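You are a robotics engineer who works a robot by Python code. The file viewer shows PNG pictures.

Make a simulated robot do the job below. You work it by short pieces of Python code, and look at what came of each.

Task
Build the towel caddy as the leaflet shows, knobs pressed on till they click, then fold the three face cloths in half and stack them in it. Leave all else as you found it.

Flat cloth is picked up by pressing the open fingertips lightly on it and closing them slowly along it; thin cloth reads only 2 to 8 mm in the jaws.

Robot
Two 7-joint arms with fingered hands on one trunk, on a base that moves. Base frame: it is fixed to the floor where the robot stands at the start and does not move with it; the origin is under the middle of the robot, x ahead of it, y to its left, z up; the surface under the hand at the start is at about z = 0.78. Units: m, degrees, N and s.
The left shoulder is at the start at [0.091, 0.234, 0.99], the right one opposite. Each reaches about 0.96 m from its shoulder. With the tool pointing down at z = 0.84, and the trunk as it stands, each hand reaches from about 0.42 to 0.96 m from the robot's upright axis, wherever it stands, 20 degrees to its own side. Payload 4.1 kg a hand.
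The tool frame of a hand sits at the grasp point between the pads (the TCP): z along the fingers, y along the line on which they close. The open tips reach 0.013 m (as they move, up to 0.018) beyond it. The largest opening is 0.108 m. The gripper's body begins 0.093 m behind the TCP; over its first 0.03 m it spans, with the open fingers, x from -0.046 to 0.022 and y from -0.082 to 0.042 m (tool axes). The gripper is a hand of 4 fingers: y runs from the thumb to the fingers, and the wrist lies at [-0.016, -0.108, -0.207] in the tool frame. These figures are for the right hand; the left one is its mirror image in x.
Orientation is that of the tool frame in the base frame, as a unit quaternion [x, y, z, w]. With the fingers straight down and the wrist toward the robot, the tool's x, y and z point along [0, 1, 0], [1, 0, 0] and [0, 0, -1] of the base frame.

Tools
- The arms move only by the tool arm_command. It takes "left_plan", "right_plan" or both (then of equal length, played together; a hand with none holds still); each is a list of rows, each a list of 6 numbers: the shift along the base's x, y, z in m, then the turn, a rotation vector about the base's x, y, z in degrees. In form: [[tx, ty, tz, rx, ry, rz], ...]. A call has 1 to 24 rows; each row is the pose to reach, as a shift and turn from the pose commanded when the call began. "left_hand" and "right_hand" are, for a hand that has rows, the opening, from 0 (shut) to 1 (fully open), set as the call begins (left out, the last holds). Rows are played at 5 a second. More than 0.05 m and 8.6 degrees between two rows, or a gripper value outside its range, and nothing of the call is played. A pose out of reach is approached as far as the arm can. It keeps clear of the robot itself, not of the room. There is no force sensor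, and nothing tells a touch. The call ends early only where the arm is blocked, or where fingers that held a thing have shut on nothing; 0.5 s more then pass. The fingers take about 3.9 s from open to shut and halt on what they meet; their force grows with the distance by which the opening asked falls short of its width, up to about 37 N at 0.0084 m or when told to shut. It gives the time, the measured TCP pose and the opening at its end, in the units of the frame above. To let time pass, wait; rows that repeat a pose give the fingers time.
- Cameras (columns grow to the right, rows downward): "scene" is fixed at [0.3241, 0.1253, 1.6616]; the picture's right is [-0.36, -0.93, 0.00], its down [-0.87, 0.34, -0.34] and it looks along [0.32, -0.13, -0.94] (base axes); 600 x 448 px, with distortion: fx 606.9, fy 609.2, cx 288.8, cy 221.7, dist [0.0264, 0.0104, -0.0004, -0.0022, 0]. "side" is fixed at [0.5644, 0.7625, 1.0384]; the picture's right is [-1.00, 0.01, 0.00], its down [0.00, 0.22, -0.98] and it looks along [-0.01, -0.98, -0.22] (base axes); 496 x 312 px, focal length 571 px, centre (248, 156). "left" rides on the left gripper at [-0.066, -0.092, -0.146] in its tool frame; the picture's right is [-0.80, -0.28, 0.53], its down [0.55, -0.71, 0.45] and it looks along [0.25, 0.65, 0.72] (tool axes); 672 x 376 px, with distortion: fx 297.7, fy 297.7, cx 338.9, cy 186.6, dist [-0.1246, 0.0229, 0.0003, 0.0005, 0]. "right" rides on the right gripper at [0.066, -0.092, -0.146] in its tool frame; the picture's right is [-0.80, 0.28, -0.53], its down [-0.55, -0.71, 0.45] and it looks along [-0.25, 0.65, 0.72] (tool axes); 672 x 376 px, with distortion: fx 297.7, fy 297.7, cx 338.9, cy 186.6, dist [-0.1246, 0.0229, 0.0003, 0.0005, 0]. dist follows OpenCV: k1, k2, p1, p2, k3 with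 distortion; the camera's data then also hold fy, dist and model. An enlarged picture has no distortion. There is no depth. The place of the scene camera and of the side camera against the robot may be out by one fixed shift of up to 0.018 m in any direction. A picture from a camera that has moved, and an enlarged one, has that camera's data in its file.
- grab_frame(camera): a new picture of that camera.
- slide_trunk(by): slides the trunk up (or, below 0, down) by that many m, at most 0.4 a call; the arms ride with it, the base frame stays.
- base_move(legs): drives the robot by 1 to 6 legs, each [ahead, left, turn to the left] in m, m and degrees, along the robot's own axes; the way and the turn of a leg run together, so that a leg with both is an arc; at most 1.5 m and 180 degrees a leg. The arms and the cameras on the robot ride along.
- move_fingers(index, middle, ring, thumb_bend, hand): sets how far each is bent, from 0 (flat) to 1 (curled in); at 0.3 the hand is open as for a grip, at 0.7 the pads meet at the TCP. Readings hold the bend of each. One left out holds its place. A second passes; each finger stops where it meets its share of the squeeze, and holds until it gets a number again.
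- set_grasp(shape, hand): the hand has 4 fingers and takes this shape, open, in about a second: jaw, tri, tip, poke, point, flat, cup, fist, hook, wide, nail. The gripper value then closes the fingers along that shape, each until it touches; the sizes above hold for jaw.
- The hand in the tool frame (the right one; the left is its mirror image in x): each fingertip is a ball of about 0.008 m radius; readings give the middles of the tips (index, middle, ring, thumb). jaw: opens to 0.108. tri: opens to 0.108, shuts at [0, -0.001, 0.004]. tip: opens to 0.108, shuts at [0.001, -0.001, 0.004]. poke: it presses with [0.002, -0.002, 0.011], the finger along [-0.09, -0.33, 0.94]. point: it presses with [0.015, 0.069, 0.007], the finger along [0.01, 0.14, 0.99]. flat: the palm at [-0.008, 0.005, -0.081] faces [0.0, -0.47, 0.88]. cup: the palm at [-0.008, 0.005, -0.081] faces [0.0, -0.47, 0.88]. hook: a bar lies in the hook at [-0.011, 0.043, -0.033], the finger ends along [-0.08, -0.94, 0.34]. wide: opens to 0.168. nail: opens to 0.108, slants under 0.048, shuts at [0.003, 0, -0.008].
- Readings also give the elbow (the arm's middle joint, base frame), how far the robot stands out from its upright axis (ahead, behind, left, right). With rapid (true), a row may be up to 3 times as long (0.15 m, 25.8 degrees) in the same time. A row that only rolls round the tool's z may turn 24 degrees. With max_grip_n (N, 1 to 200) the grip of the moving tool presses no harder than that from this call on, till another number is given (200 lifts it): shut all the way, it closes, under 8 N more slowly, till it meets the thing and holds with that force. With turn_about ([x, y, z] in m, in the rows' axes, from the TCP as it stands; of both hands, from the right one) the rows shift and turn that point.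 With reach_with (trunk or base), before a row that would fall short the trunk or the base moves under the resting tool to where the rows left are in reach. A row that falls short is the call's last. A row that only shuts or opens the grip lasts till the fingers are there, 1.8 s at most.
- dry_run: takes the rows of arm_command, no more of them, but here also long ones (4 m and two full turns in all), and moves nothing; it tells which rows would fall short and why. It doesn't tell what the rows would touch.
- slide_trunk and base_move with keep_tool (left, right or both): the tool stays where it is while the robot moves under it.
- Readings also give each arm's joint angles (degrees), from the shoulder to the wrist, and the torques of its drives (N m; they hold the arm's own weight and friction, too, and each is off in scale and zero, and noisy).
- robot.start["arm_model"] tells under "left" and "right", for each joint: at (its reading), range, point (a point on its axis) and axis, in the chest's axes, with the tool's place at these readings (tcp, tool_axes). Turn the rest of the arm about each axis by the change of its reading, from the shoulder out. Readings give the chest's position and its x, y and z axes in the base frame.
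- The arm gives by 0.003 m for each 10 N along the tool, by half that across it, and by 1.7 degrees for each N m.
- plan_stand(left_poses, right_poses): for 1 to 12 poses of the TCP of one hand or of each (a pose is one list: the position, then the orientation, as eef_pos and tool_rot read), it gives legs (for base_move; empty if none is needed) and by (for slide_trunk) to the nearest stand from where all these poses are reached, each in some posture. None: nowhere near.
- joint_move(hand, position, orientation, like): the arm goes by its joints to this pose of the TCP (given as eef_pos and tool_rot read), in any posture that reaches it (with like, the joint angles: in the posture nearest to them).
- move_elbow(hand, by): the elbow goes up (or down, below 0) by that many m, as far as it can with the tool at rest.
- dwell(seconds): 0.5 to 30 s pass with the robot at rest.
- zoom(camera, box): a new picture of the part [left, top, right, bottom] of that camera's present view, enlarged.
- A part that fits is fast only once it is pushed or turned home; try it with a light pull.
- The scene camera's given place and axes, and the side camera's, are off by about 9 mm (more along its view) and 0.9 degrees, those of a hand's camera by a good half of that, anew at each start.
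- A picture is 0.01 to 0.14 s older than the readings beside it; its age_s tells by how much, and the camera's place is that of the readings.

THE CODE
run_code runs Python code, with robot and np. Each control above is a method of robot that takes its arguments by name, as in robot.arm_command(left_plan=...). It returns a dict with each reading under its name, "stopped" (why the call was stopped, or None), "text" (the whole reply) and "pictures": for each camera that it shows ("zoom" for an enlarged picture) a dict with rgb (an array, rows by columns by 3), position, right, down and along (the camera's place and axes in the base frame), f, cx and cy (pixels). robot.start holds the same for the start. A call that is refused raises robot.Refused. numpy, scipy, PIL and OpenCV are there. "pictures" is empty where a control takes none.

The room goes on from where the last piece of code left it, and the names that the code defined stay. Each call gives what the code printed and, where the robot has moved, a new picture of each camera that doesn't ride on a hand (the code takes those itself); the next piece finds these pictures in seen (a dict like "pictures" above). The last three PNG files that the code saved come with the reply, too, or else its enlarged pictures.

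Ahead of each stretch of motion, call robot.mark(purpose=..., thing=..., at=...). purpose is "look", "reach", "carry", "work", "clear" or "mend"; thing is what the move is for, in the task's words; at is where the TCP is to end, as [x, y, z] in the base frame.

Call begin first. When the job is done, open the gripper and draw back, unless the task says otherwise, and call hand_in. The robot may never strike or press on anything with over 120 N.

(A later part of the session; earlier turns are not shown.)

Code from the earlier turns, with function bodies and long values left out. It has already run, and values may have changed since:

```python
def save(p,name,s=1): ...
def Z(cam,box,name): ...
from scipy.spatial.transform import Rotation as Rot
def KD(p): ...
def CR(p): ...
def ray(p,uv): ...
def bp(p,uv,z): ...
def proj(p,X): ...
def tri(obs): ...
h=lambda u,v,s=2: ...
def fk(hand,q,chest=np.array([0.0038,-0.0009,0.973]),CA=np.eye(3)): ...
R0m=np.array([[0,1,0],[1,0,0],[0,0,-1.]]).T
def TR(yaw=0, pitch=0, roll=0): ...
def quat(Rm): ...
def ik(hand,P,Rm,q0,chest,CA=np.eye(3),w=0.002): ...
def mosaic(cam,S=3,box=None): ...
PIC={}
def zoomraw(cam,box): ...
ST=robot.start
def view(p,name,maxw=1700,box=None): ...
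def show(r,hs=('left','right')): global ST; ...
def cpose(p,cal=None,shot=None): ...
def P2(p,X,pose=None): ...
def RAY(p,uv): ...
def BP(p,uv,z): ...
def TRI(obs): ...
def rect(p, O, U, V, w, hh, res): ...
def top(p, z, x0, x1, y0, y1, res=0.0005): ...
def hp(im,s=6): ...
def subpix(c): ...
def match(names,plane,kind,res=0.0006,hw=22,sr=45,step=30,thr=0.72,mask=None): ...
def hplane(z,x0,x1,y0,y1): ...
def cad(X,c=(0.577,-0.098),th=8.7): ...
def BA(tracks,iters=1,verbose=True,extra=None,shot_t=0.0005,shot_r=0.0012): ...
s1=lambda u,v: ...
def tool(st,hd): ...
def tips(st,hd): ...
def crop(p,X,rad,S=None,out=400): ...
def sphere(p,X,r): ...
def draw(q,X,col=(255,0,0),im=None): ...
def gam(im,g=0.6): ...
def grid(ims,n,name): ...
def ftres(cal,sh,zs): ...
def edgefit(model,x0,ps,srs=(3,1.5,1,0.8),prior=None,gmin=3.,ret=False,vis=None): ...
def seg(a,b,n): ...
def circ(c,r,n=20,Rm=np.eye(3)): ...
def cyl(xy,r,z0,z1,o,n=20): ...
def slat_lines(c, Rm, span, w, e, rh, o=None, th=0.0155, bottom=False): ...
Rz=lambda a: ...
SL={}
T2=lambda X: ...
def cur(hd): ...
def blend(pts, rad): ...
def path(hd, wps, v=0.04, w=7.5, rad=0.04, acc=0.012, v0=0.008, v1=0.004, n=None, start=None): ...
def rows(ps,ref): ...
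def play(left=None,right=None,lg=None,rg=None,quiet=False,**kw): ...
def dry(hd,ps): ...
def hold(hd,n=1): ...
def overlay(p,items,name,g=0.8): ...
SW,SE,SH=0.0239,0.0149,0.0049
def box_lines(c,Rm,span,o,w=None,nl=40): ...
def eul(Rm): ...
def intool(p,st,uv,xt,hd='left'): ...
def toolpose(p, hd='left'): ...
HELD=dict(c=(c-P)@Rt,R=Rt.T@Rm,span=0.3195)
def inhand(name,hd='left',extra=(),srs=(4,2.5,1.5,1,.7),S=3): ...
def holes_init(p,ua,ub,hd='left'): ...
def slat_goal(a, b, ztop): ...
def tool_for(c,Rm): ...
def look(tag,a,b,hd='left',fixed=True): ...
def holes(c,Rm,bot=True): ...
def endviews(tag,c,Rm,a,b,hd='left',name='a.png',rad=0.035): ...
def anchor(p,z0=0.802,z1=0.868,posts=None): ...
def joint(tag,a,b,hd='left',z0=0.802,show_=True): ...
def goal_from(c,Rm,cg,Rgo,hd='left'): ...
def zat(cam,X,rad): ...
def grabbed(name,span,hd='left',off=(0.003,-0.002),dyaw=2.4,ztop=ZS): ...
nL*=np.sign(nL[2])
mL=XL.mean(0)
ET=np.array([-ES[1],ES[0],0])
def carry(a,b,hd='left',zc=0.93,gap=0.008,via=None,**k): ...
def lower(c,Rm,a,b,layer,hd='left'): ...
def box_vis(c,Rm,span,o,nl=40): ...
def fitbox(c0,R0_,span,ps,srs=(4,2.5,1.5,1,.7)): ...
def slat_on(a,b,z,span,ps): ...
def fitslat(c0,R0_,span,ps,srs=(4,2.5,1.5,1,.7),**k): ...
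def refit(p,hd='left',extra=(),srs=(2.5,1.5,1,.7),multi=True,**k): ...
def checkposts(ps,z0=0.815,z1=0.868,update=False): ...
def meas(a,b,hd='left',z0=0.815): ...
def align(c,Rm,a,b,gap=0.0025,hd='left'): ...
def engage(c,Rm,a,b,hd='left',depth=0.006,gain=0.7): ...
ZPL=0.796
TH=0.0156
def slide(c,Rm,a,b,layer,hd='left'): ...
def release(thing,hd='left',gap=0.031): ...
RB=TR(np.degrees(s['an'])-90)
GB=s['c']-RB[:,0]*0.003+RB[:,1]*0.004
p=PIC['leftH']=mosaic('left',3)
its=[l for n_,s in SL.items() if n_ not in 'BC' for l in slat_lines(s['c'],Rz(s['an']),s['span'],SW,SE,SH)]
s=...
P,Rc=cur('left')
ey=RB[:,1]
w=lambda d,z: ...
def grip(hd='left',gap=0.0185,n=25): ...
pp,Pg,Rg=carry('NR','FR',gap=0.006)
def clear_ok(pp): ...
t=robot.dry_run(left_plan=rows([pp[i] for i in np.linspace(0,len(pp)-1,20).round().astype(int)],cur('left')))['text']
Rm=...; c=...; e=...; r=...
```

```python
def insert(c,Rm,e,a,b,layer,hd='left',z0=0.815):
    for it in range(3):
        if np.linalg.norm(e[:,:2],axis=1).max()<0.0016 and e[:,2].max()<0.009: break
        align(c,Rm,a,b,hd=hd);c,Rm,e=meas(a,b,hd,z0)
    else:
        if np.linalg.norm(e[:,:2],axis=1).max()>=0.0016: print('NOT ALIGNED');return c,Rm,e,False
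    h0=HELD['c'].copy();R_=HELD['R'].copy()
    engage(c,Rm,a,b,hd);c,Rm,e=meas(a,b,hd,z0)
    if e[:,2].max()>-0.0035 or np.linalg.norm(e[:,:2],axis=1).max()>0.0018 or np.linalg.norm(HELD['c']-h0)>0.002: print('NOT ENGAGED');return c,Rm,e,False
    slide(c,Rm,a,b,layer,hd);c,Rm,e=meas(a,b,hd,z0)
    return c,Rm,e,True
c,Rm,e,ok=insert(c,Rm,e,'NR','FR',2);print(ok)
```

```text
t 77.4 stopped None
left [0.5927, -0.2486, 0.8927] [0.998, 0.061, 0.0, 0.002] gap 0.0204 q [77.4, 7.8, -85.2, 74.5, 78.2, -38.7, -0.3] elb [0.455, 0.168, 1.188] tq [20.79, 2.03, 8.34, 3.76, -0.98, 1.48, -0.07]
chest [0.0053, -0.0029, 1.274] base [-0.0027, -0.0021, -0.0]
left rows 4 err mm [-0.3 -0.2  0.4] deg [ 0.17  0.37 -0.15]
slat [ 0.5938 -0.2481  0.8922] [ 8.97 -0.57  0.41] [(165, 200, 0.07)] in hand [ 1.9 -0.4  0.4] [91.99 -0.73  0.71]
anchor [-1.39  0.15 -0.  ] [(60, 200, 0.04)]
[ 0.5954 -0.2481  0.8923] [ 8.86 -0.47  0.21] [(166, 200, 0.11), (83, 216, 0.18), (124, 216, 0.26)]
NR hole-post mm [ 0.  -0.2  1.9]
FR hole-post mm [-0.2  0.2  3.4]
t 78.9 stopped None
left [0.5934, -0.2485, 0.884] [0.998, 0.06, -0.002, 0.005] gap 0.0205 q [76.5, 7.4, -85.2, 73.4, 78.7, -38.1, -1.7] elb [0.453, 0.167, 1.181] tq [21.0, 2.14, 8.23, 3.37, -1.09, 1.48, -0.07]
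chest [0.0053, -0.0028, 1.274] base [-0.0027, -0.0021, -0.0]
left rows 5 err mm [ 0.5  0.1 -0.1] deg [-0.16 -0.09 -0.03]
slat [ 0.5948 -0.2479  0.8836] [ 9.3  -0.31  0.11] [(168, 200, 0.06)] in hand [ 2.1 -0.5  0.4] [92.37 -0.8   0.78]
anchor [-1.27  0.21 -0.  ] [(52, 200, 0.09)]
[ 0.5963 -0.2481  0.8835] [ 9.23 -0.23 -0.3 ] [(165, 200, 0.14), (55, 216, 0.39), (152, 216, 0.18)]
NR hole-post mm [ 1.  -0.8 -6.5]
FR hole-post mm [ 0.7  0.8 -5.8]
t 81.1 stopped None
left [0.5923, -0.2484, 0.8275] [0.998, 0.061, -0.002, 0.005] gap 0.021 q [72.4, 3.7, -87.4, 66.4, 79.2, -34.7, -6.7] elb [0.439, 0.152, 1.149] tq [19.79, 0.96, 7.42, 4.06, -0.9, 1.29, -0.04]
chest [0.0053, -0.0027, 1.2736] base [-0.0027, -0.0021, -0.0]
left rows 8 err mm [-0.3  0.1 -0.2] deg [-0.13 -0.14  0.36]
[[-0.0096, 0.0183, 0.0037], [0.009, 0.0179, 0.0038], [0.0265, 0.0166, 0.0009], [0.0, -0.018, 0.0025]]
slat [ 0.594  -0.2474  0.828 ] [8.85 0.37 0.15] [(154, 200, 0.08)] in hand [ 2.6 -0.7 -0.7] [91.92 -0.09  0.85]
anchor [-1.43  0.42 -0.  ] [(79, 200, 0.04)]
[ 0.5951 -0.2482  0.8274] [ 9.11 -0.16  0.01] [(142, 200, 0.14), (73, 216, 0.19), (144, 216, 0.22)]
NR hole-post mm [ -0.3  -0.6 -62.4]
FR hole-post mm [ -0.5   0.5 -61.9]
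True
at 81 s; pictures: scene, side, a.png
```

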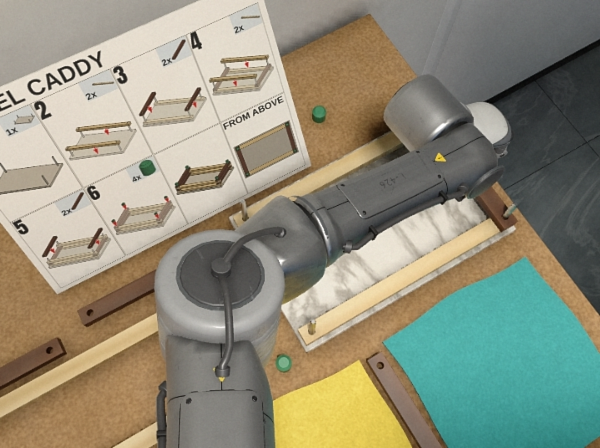

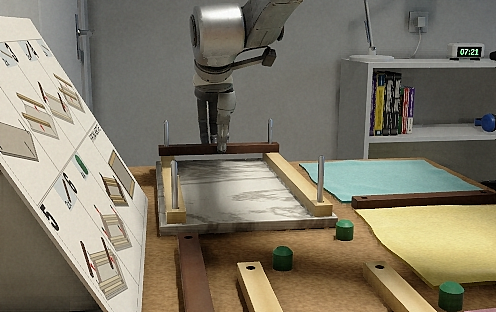

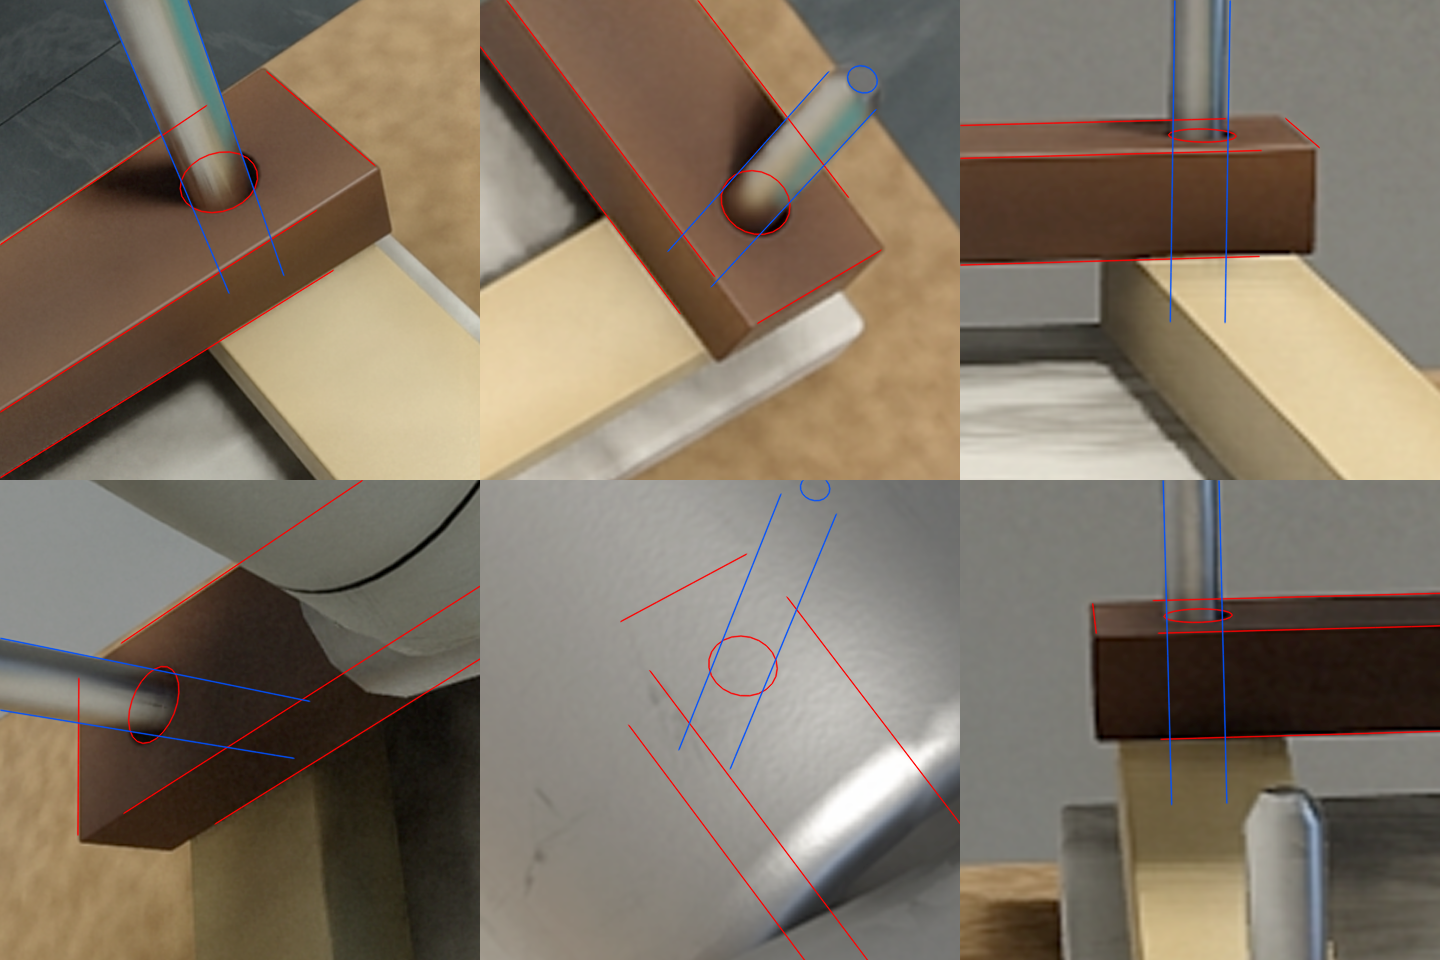

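```python
release('first short slat')
s=SL['S3'];RB=TR(np.degrees(s['an'])-90);GB=s['c']-RB[:,0]*0.003+RB[:,1]*0.0050
P,Rc=cur('left')
robot.mark(purpose='reach',thing='second short slat',at=[GB[0],GB[1],0.795])
pp=path('left',[(P+[0,0,0.105],None),((GB[0],GB[1],0.915),RB),((GB[0],GB[1],0.815),RB)],rad=0.05,v1=0.003,v=0.045,w=8)
r=play(left=pp);print(r['left_fingertips'])
p=PIC['leftH']=mosaic('left',3)
its=[l for n_ in ('A','D','S1','S3','S4') for s in [SL[n_]] for l in slat_lines(s['c'],Rz(s['an']),s['span'],SW,SE,SH)]
overlay(p,its+[sphere(p,t,0.008) for t in tips(ST,'left')],'a.png')
P,Rt=toolpose(p)
for nm in('S3','D'):
    s=SL[nm];c,Rm,info,_=fitbox(s['c'],Rz(s['an']),s['span'],[p],srs=(2,1.5,1,.7));print(nm,c,eul(Rm),info,'thumb',((P+Rt@[0.001,-0.0236,0.003]-c)@Rm*1000).round(1))
```

```text
t 88.4 stopped None
left [0.5527, 0.487, 0.8147] [0.651, 0.759, -0.003, 0.001] gap 0.0318 q [23.8, 79.2, -66.2, 104.8, 16.8, -34.6, 83.7] elb [0.173, 0.603, 1.199] tq [11.11, 12.14, 7.56, 4.08, -0.96, 0.57, -0.15]
chest [0.004, 0.0007, 1.2752] base [-0.0027, -0.0021, -0.0]
left rows 24 err mm [ 0.3 -0.4 -0.3] deg [-0.34  0.14  0.08]
[[-0.0084, 0.0234, 0.0038], [0.0101, 0.0231, 0.0041], [0.0273, 0.0241, 0.0], [0.0012, -0.0228, 0.0028]]
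S3 [0.5467 0.4899 0.7956] [98.87 -0.43  0.13] [(167, 200, 0.04)] thumb [-2.4 18.2 16.1]
D [0.5236 0.3897 0.7953] [98.48 -0.21 -0.19] [(126, 200, 0.03)] thumb [ 93.2 -19.5  16. ]
at 88 s; pictures: scene, side, a.png
```

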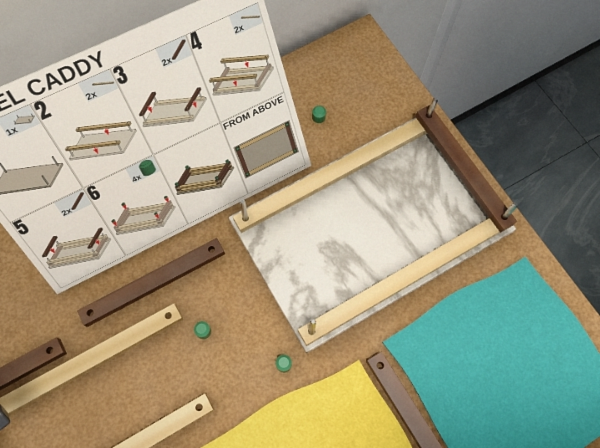

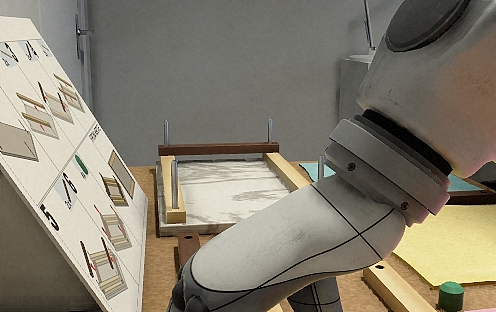

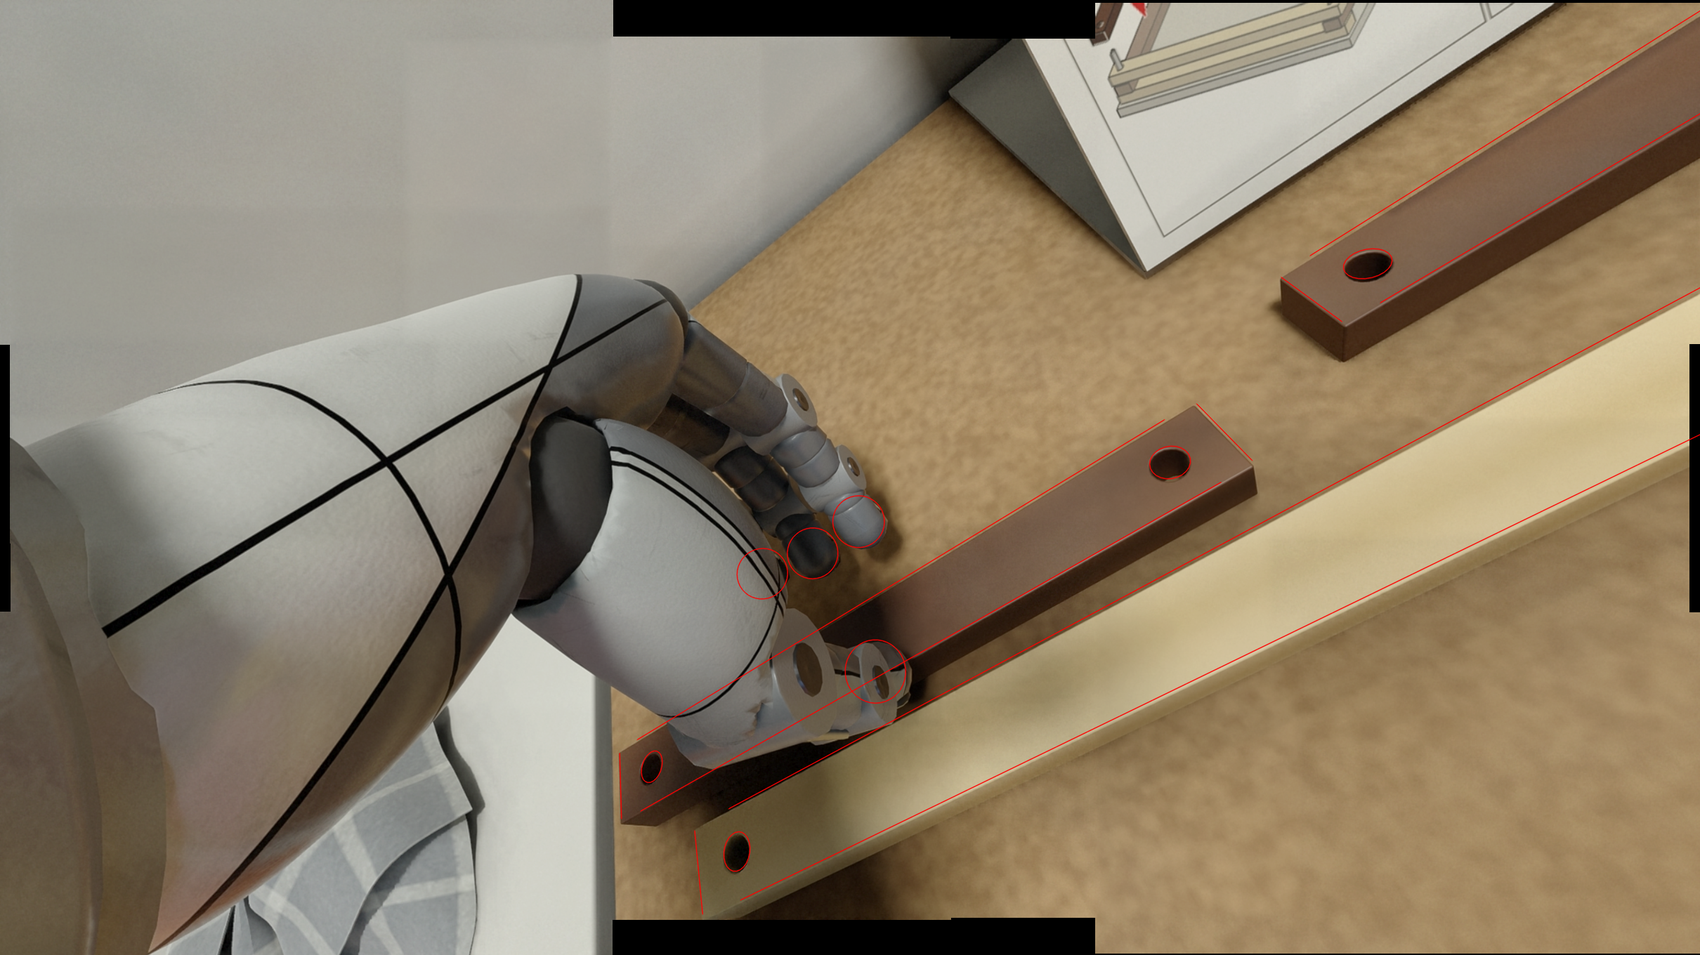

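```python
P,Rc=cur('left');ey=RB[:,1];w=lambda d,z:np.r_[(P+ey*d)[:2],z]
r=play(left=path('left',[(w(0,0.8045),RB,0.008),(w(0.0095,0.8030),RB,0.004),(w(0.0052,0.7948),RB,0.004)],rad=0.0005,v0=0.004,v1=0.002));print(r['left_fingertips'])
grip()
c,Rm=grabbed('leftG',0.1895,dyaw=3.5,off=(0.003,0.0),ztop=0.7956)
```

```text
t 90.1 stopped None
left [0.5573, 0.4876, 0.7954] [0.651, 0.759, 0.001, -0.001] gap 0.0294 q [24.3, 77.0, -67.6, 101.6, 14.7, -33.8, 84.8] elb [0.179, 0.598, 1.184] tq [10.78, 11.9, 7.99, 4.21, -1.05, 0.55, -0.02]
chest [0.0039, 0.0007, 1.2738] base [-0.0027, -0.0021, -0.0]
left rows 7 err mm [-0.5 -0.2  0.6] deg [0.16 0.01 0.08]
[[-0.0084, 0.0234, 0.0038], [0.0101, 0.0231, 0.0041], [0.0273, 0.0241, 0.0], [0.0018, -0.0243, 0.0043]]
gap 0.0211 [[-0.0073, 0.0186, 0.0034], [0.0104, 0.0178, 0.0041], [0.0282, 0.0167, -0.0003], [-0.0002, -0.0169, 0.0033]] None
slat [0.5575 0.4913 0.796 ] [101.75  -0.47   0.92] [(162, 200, 0.05)] in hand [ 3.2  0.6 -0.6] [93.08 -0.31  0.89]
tips in slat frame [[-11.7, -17.3, -3.6], [6.0, -17.5, -4.4], [23.8, -17.2, -0.1], [-2.8, 17.7, -4.1]]
at 91 s; pictures: scene, side, a.png
```

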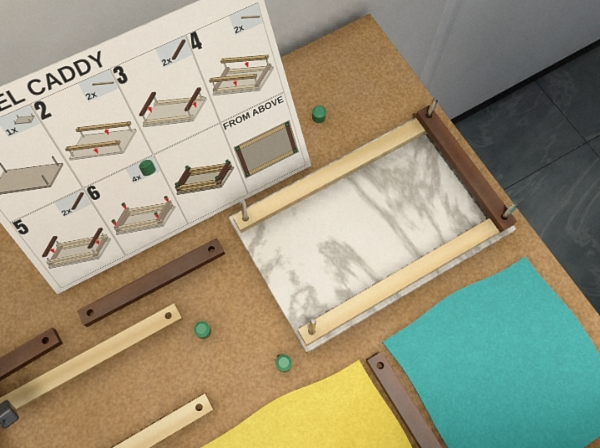

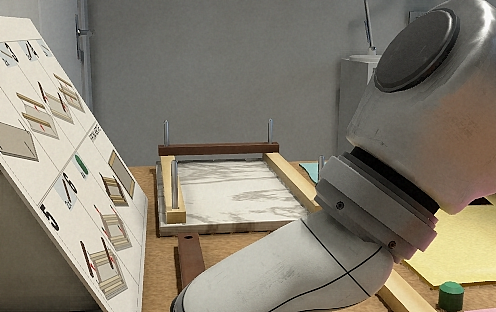

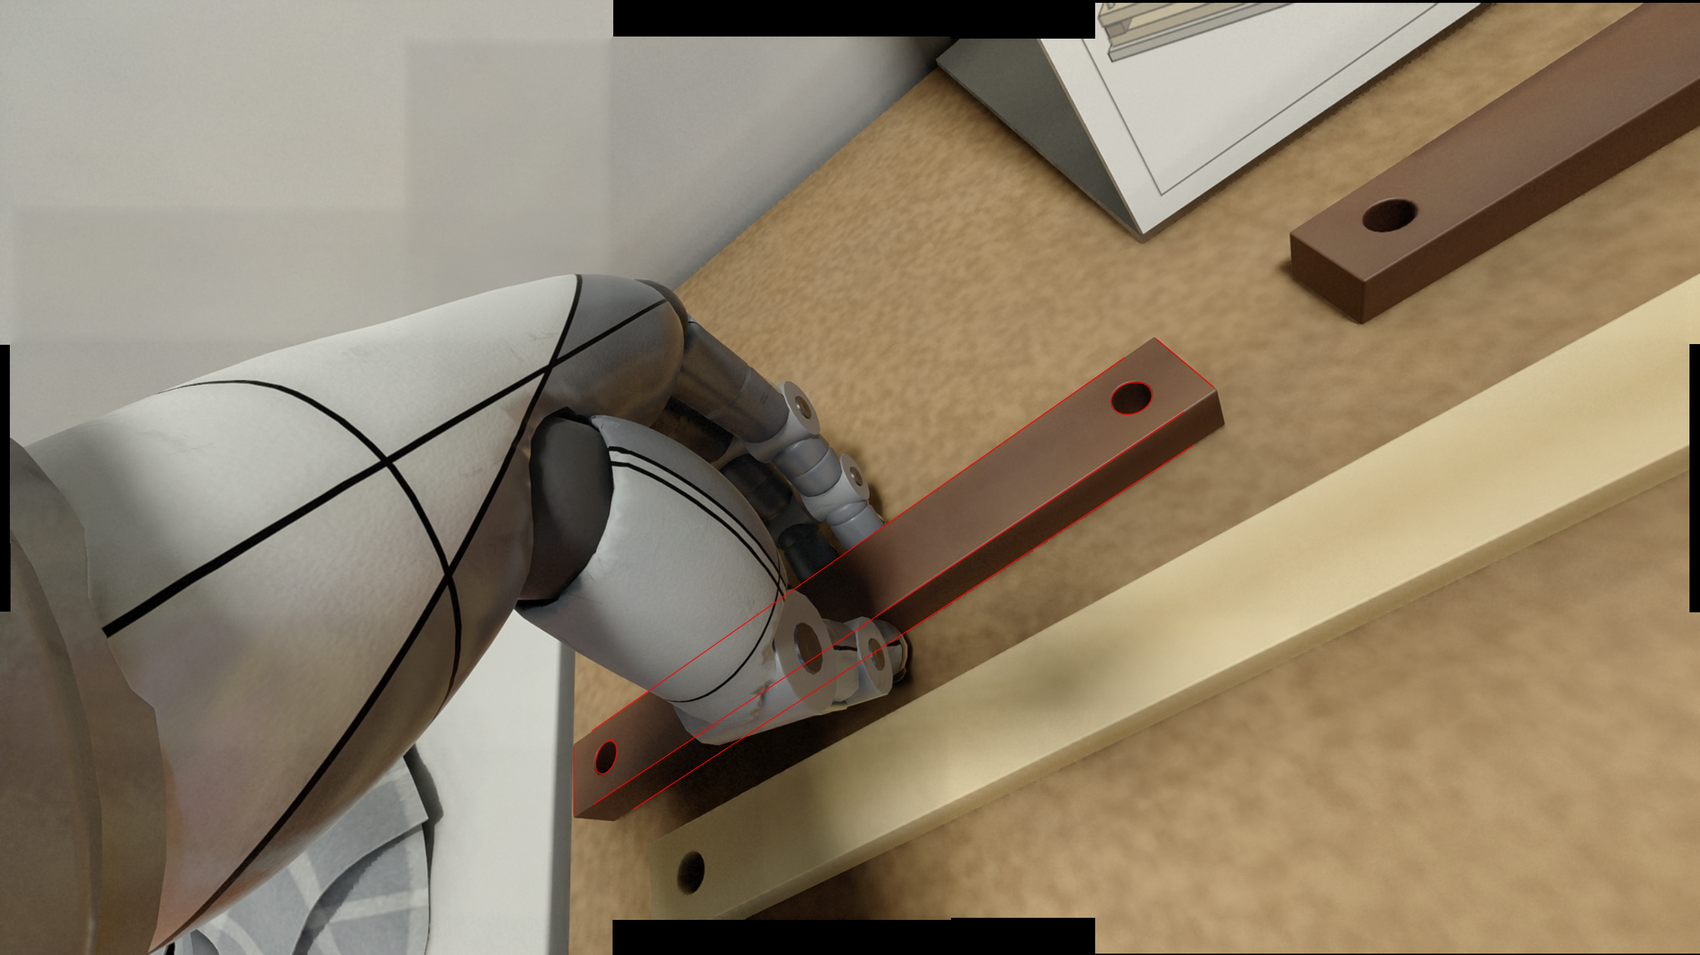

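```python
def settle(yaw=92.3,pitch=-0.5,roll=0.5):
    HELD['R']=R0m.T@Rot.from_euler('ZYX',[yaw,pitch,roll],degrees=True).as_matrix()
def go_place(a,b,layer,thing,z0=0.83,hd='left',**k):
    pp,Pg,Rg=carry(a,b,hd,gap=0.006,**k)
    if clear_ok(pp)<0.012: return None
    t=robot.dry_run(**{hd+'_plan':rows([pp[i] for i in np.linspace(0,len(pp)-1,min(20,len(pp))).round().astype(int)],cur(hd))})['text']
    if not t.startswith('every row'): print(t);return None
    robot.mark(purpose='carry',thing=thing,at=[Pg[0],Pg[1],ZPL+TH*layer])
    play(**{hd:pp});c,Rm,e=meas(a,b,hd,z0)
    return insert(c,Rm,e,a,b,layer,hd,z0)
settle();res=go_place('NL','FL',2,'second short slat');print(res[3])
```

```text
least leaflet distance 0.065
t 96.9 stopped None
left [0.5437, 0.0677, 0.8951] [0.999, 0.054, -0.005, 0.005] gap 0.0207 q [70.7, 53.2, -92.3, 115.5, 78.1, -30.2, -7.3] elb [0.4, 0.458, 1.243] tq [17.93, 4.42, 8.64, 3.87, -0.78, 1.42, -0.11]
chest [0.005, -0.0008, 1.2743] base [-0.0027, -0.0021, -0.0]
left rows 22 err mm [ 0.2 -0.2  0.1] deg [-0.03  0.12 -0.37]
slat [0.5459 0.0677 0.8956] [ 8.2  -0.1  -0.25] [(173, 200, 0.06)] in hand [ 3.   0.2 -0.5] [92.02 -0.83  0.34]
anchor [-2.    0.63 -0.  ] [(93, 200, 0.06)]
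[0.5481 0.0676 0.8961] [ 7.88  0.28 -0.24] [(176, 200, 0.12), (125, 216, 0.28), (200, 216, 0.12)]
NL hole-post mm [1.  1.5 7. ]
FL hole-post mm [ 1.6 -1.8  6. ]
t 97.8 stopped None
left [0.5427, 0.0686, 0.8905] [0.998, 0.063, 0.0, 0.002] gap 0.0204 q [69.6, 53.2, -92.3, 115.9, 74.1, -30.3, -4.1] elb [0.398, 0.46, 1.237] tq [18.03, 4.04, 8.57, 4.38, -0.87, 1.57, -0.11]
chest [0.005, -0.0007, 1.2743] base [-0.0027, -0.0021, -0.0]
left rows 2 err mm [ 0.3  0.9 -0.6] deg [ 0.11 -0.3   0.05]
slat [0.5448 0.0689 0.8908] [ 9.09 -1.   -0.34] [(168, 200, 0.06)] in hand [ 3.  -0.1 -0.4] [91.91 -1.19 -0.05]
anchor [-2.13  0.45  0.  ] [(81, 200, 0.05)]
[0.5471 0.069  0.8914] [ 8.74 -0.31 -0.69] [(168, 200, 0.16), (154, 216, 0.16), (188, 216, 0.15)]
NL hole-post mm [0.4 1.4 1.3]
FL hole-post mm [0.6 1.  2.3]
t 99.3 stopped None
left [0.5424, 0.0669, 0.8833] [0.998, 0.063, -0.005, 0.0] gap 0.0202 q [69.3, 52.4, -92.5, 114.9, 74.6, -30.3, -4.5] elb [0.399, 0.456, 1.233] tq [17.72, 4.08, 8.55, 4.42, -0.98, 1.47, -0.05]
chest [0.0051, -0.0008, 1.2743] base [-0.0027, -0.0021, -0.0]
left rows 5 err mm [ 0.1 -0.3  0.6] deg [-0.25  0.3  -0.08]
slat [0.5446 0.0667 0.8834] [ 9.03 -0.62  0.75] [(167, 200, 0.05)] in hand [ 3.   0.3 -0.4] [91.86 -1.33  0.77]
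anchor [-2.02  0.47 -0.  ] [(74, 200, 0.04)]
[0.5467 0.0667 0.8841] [ 8.77 -0.27  0.73] [(165, 200, 0.13), (151, 216, 0.19), (193, 216, 0.14)]
NL hole-post mm [-0.1 -0.6 -5.9]
FL hole-post mm [ 0.1 -0.9 -5. ]
t 101.4 stopped None
left [0.5426, 0.0679, 0.8268] [0.998, 0.063, -0.004, 0.0] gap 0.0202 q [65.3, 48.9, -94.9, 109.3, 71.5, -26.8, -6.3] elb [0.4, 0.445, 1.198] tq [17.13, 4.5, 7.59, 4.87, -0.81, 0.98, -0.03]
chest [0.0048, -0.0009, 1.2729] base [-0.0027, -0.0021, -0.0]
left rows 8 err mm [0.2 0.  0.4] deg [ 0.39 -0.19 -0.05]
[[-0.0083, 0.0176, 0.0049], [0.0104, 0.0178, 0.0041], [0.0279, 0.018, -0.0001], [0.0002, -0.0175, 0.0025]]
slat [0.5447 0.0681 0.8275] [ 8.87 -0.3   0.4 ] [(155, 200, 0.06)] in hand [ 3.   0.1 -0.8] [91.69 -0.97  0.44]
anchor [-1.97  0.76  0.  ] [(155, 200, 0.1)]
[0.5469 0.0678 0.8281] [ 8.72 -0.06  0.37] [(150, 200, 0.11), (126, 216, 0.24), (176, 216, 0.13)]
NL hole-post mm [  0.    0.5 -61.6]
FL hole-post mm [  0.2   0.  -61.4]
True
at 101 s; pictures: scene, side, a.png
```

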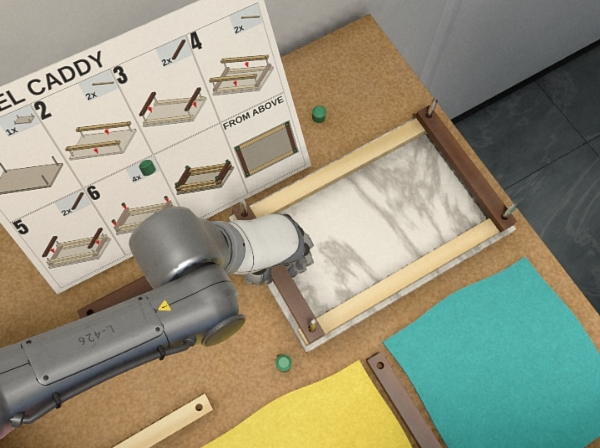

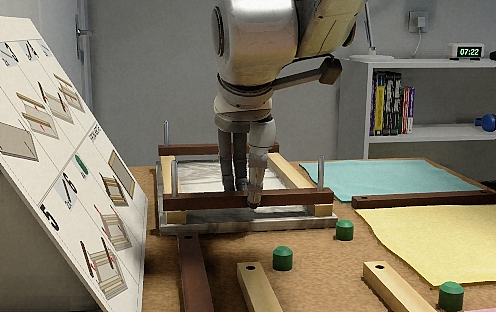

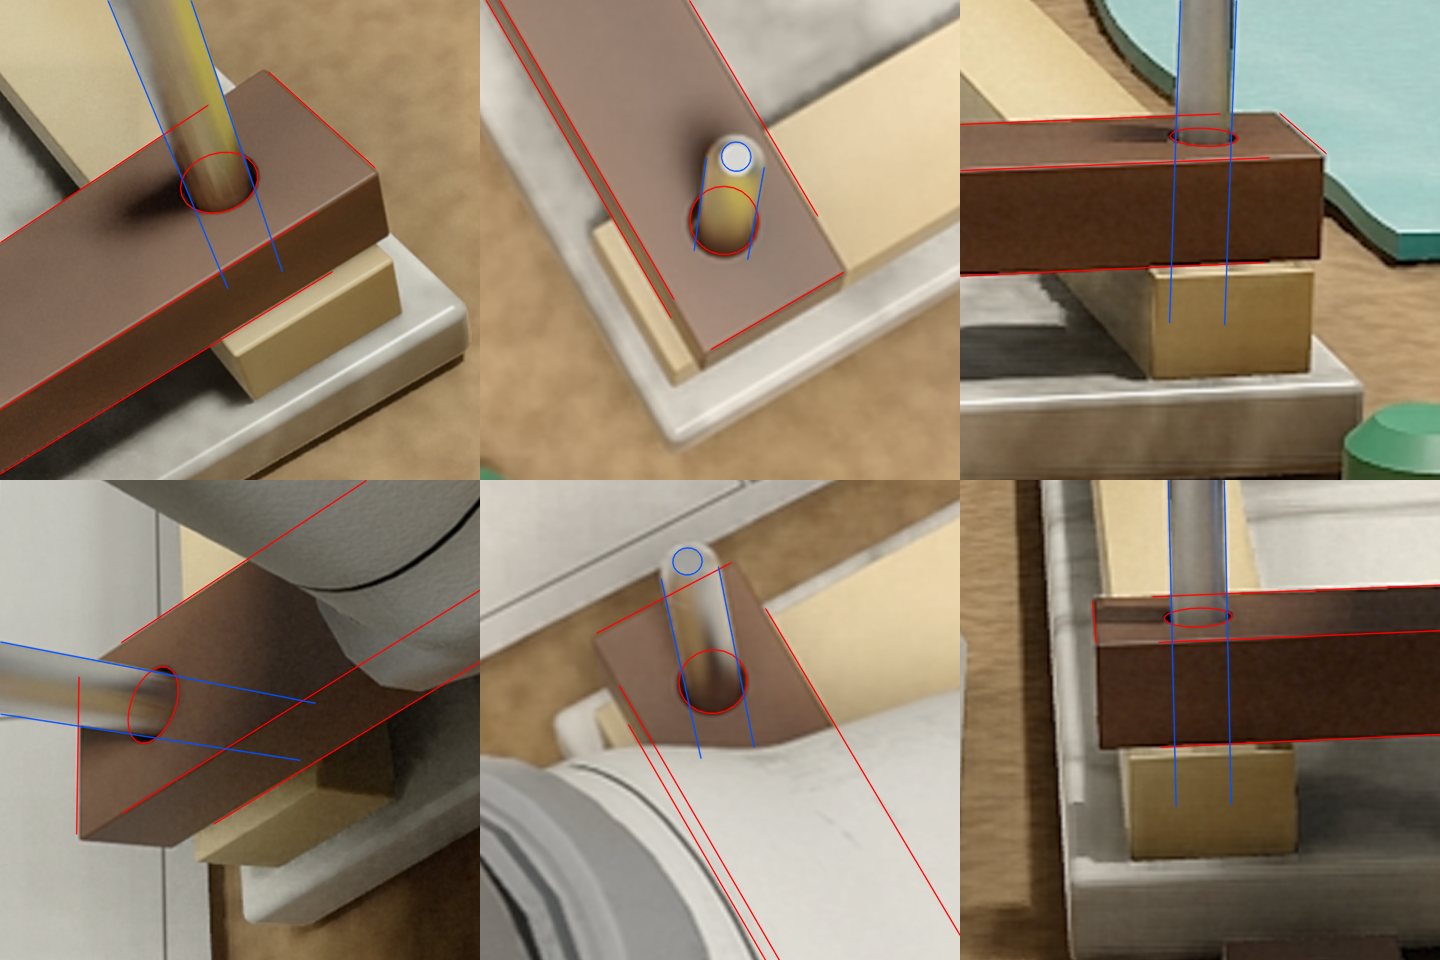

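```python
def go_pick(nm,thing,yaw=None,hd='left',zc=0.925,zg=0.7952,gap=0.033,stop=None,via=()):
    s=SL[nm];an=np.degrees(s['an'])-90 if yaw is None else yaw
    RB=TR(an-1.5);G=s['c']-RB[:,0]*0.003;G[2]=zg if stop is None else stop
    P,Rc=cur(hd);robot.mark(purpose='reach',thing=thing,at=[G[0],G[1],zg])
    pp=path(hd,[((P[0],P[1],zc),None)]+list(via)+[((G[0],G[1],0.91),RB),((G[0],G[1],G[2]+0.025),RB),(G,RB,0.012)],rad=[0.04]*(1+len(via))+[0.06,0.01],v1=0.002,v=0.045,w=8)
    return play(**{hd:pp,hd[0]+'g':gap/0.108})
release('second short slat')
r=go_pick('D','third long slat');print(r['left_fingertips'])
grip();c,Rm=grabbed('leftG',0.3195,dyaw=3.0,off=(0.003,0.0),ztop=0.7958)
```

```text
t 107.8 stopped None
left [0.5241, 0.3858, 0.7951] [0.661, 0.75, 0.0, 0.003] gap 0.032 q [22.2, 72.4, -67.6, 114.1, 6.9, -48.4, 89.8] elb [0.181, 0.588, 1.152] tq [10.9, 9.83, 6.85, 6.51, -1.2, 0.4, -0.14]
chest [0.0039, 0.0004, 1.2729] base [-0.0027, -0.0021, -0.0]
left rows 21 err mm [-0.5 -0.4 -0.1] deg [-0.23 -0.26  0.23]
[[-0.0079, 0.0233, 0.0046], [0.0108, 0.0231, 0.0036], [0.0268, 0.0244, -0.0002], [0.0018, -0.024, 0.0041]]
gap 0.0213 [[-0.0092, 0.0191, 0.0042], [0.0098, 0.0183, 0.0044], [0.0264, 0.0172, 0.0001], [0.0002, -0.016, 0.0027]] None
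slat [0.5246 0.3885 0.7959] [100.59  -0.27   0.75] [(177, 200, 0.06)] in hand [ 2.4  0.9 -1.1] [93.43 -0.58  0.95]
tips in slat frame [[-12.9, -17.5, -4.8], [6.1, -17.8, -5.2], [22.8, -17.6, -1.1], [-1.5, 17.0, -4.0]]
at 109 s; pictures: scene, side, a.png
```

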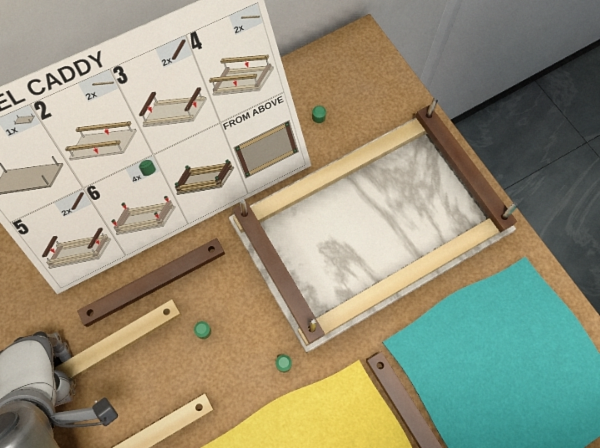

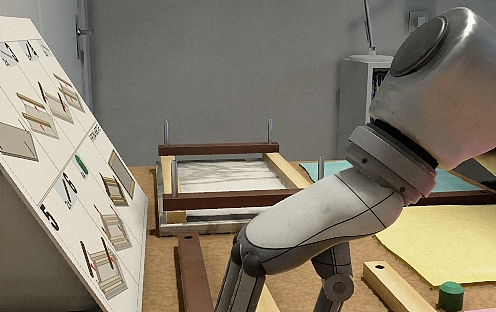

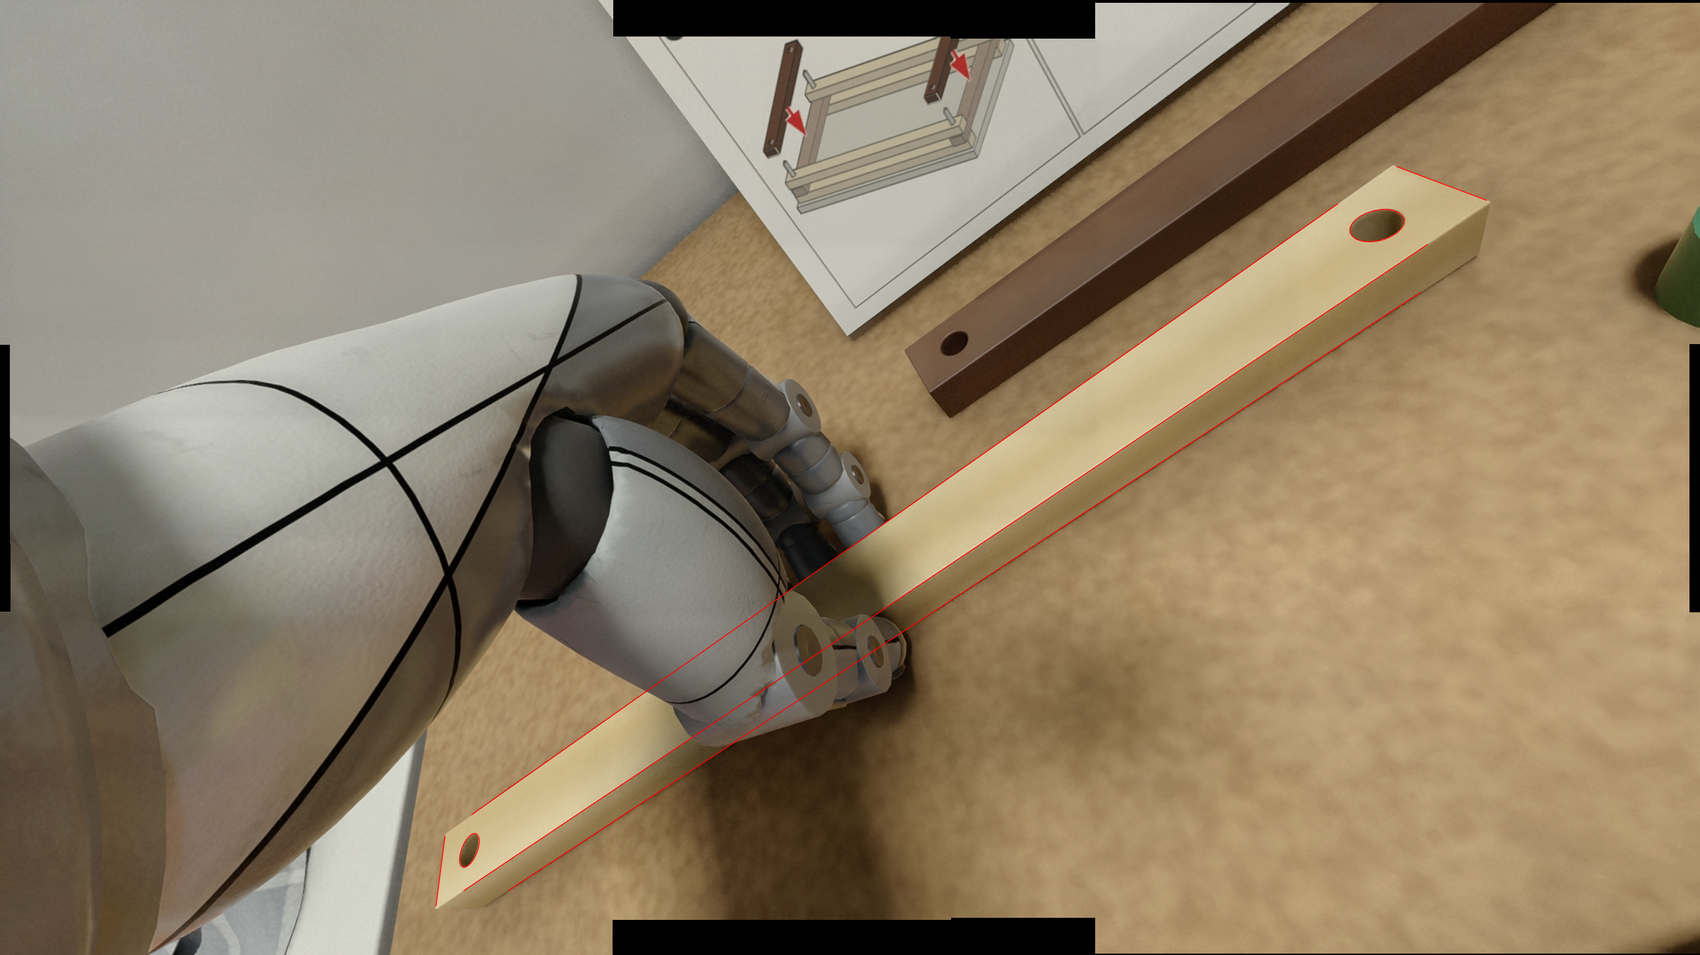

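```python
def go_place(a,b,layer,thing,z0=0.83,hd='left',**k):
    pp,Pg,Rg=carry(a,b,hd,gap=0.006 if HELD['span']<0.25 else 0.008,**k)
    if clear_ok(pp)<0.012: return None
    t=robot.dry_run(**{hd+'_plan':rows([pp[i] for i in np.linspace(0,len(pp)-1,min(20,len(pp))).round().astype(int)],cur(hd))})['text']
    if not t.startswith('every row'): print(t);return None
    robot.mark(purpose='carry',thing=thing,at=[Pg[0],Pg[1],ZPL+TH*layer])
    play(**{hd:pp});c,Rm,e=meas(a,b,hd,z0)
    return insert(c,Rm,e,a,b,layer,hd,z0)
settle(92.7,-0.9,0.0);HELD['c'][1]=0;res=go_place('FR','FL',3,'third long slat');print(res[3])
```

```text
least leaflet distance 0.04
t 113.8 stopped None
left [0.6654, -0.079, 0.8968] [0.667, 0.745, -0.004, 0.005] gap 0.0203 q [62.6, 15.9, -76.2, 88.2, 26.1, -84.9, 93.1] elb [0.432, 0.249, 1.11] tq [20.48, 0.13, 8.21, 6.56, -1.94, 0.57, -0.06]
chest [0.0053, -0.002, 1.2721] base [-0.0027, -0.0021, -0.0]
left rows 21 err mm [ 0.3 -0.8  0.3] deg [0.17 0.02 0.22]
slat [ 0.665  -0.0763  0.8973] [99.08 -0.72 -0.03] [(167, 200, 0.06)] in hand [ 2.6 -0.1 -0.6] [92.82 -1.42 -0.06]
anchor [-0.08 -0.54 -0.  ] [(73, 200, 0.09)]
[ 0.6649 -0.0754  0.8975] [99.03 -0.62 -0.05] [(165, 200, 0.07), (156, 216, 0.15), (153, 216, 0.13)]
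FR hole-post mm [0.6 0.7 6.1]
FL hole-post mm [-0.5  0.3  9.6]
t 115.5 stopped None
left [0.6655, -0.078, 0.8918] [0.67, 0.742, -0.006, 0.01] gap 0.0219 q [61.9, 16.3, -76.4, 88.2, 25.3, -83.7, 93.1] elb [0.43, 0.252, 1.107] tq [19.75, 0.66, 8.28, 6.74, -1.83, 0.55, -0.12]
chest [0.0053, -0.002, 1.2721] base [-0.0027, -0.0021, -0.0]
left rows 2 err mm [0.2 1.3 0.3] deg [ 0.07 -0.23 -0.26]
slat [ 0.6653 -0.0752  0.8928] [98.37  0.02 -0.18] [(167, 200, 0.06)] in hand [ 2.6 -0.1 -1.1] [92.6  -1.33 -0.02]
anchor [-0.05 -0.38 -0.  ] [(65, 200, 0.13)]
[ 0.6652 -0.0744  0.893 ] [98.31  0.15 -0.17] [(168, 200, 0.07), (146, 216, 0.18), (158, 216, 0.16)]
FR hole-post mm [-1.   1.1  3.8]
FL hole-post mm [1.8 1.4 3. ]
t 116.2 stopped None
left [0.6651, -0.0801, 0.8902] [0.667, 0.745, -0.006, 0.01] gap 0.0216 q [61.8, 15.8, -76.4, 87.8, 25.2, -84.0, 93.5] elb [0.429, 0.249, 1.106] tq [20.11, 0.93, 8.07, 7.1, -1.9, 0.5, -0.09]
chest [0.0054, -0.0022, 1.2721] base [-0.0027, -0.0021, -0.0]
left rows 1 err mm [-0.  -0.8 -0.7] deg [-0.12 -0.19 -0.01]
slat [ 0.6649 -0.0773  0.8912] [98.6   0.03 -0.01] [(174, 200, 0.06)] in hand [ 2.6 -0.  -1.1] [92.35 -1.26  0.09]
anchor [ 0.02 -0.34 -0.  ] [(62, 200, 0.1)]
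[ 0.6647 -0.0766  0.8914] [98.54  0.14 -0.09] [(174, 200, 0.07), (158, 216, 0.14), (162, 216, 0.14)]
FR hole-post mm [-0.8 -0.9  2.2]
FL hole-post mm [ 0.6 -0.9  1.4]
t 117.5 stopped None
left [0.6644, -0.0787, 0.8828] [0.665, 0.747, -0.006, 0.006] gap 0.0204 q [61.4, 15.5, -76.6, 87.0, 25.0, -83.7, 93.5] elb [0.428, 0.248, 1.102] tq [20.18, 0.35, 8.22, 7.25, -1.85, 0.47, -0.09]
chest [0.0054, -0.0021, 1.2721] base [-0.0027, -0.0021, -0.0]
left rows 4 err mm [-0.8  0.5  0.4] deg [0.22 0.27 0.14]
slat [ 0.6642 -0.0761  0.8833] [98.88 -0.    0.53] [(178, 200, 0.05)] in hand [ 2.5  0.1 -0.6] [92.31 -1.06  0.32]
anchor [-0.15 -0.45 -0.  ] [(35, 200, 0.07)]
[ 0.6642 -0.0753  0.8835] [98.81  0.12  0.36] [(174, 200, 0.07), (155, 216, 0.17), (175, 216, 0.13)]
FR hole-post mm [-0.7  0.5 -5.8]
FL hole-post mm [-0.7  0.3 -6.4]
t 119.4 stopped None
left [0.6655, -0.0796, 0.8427] [0.666, 0.746, -0.007, 0.007] gap 0.0207 q [59.3, 13.8, -79.3, 81.9, 22.8, -79.0, 94.5] elb [0.419, 0.241, 1.087] tq [18.96, 0.24, 7.14, 6.13, -1.6, 0.44, -0.01]
chest [0.0048, -0.0021, 1.2731] base [-0.0027, -0.0021, -0.0]
left rows 7 err mm [ 0.5 -0.4  0.6] deg [-0.25  0.16 -0.16]
[[-0.0085, 0.0181, 0.0045], [0.0101, 0.0178, 0.0038], [0.0276, 0.017, -0.0002], [0.0002, -0.0181, 0.0028]]
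slat [ 0.6647 -0.0766  0.8435] [99.06 -0.19 -0.09] [(153, 200, 0.04)] in hand [ 2.8 -0.4 -1. ] [92.55 -1.25 -0.28]
anchor [-0.1  -0.48 -0.  ] [(75, 200, 0.03)]
[ 0.6646 -0.0759  0.8436] [99.   -0.08 -0.3 ] [(153, 200, 0.05), (143, 216, 0.1), (165, 216, 0.14)]
FR hole-post mm [  0.4   0.1 -46.2]
FL hole-post mm [ -0.6  -0.3 -45.7]
True
at 119 s; pictures: scene, side, a.png
```

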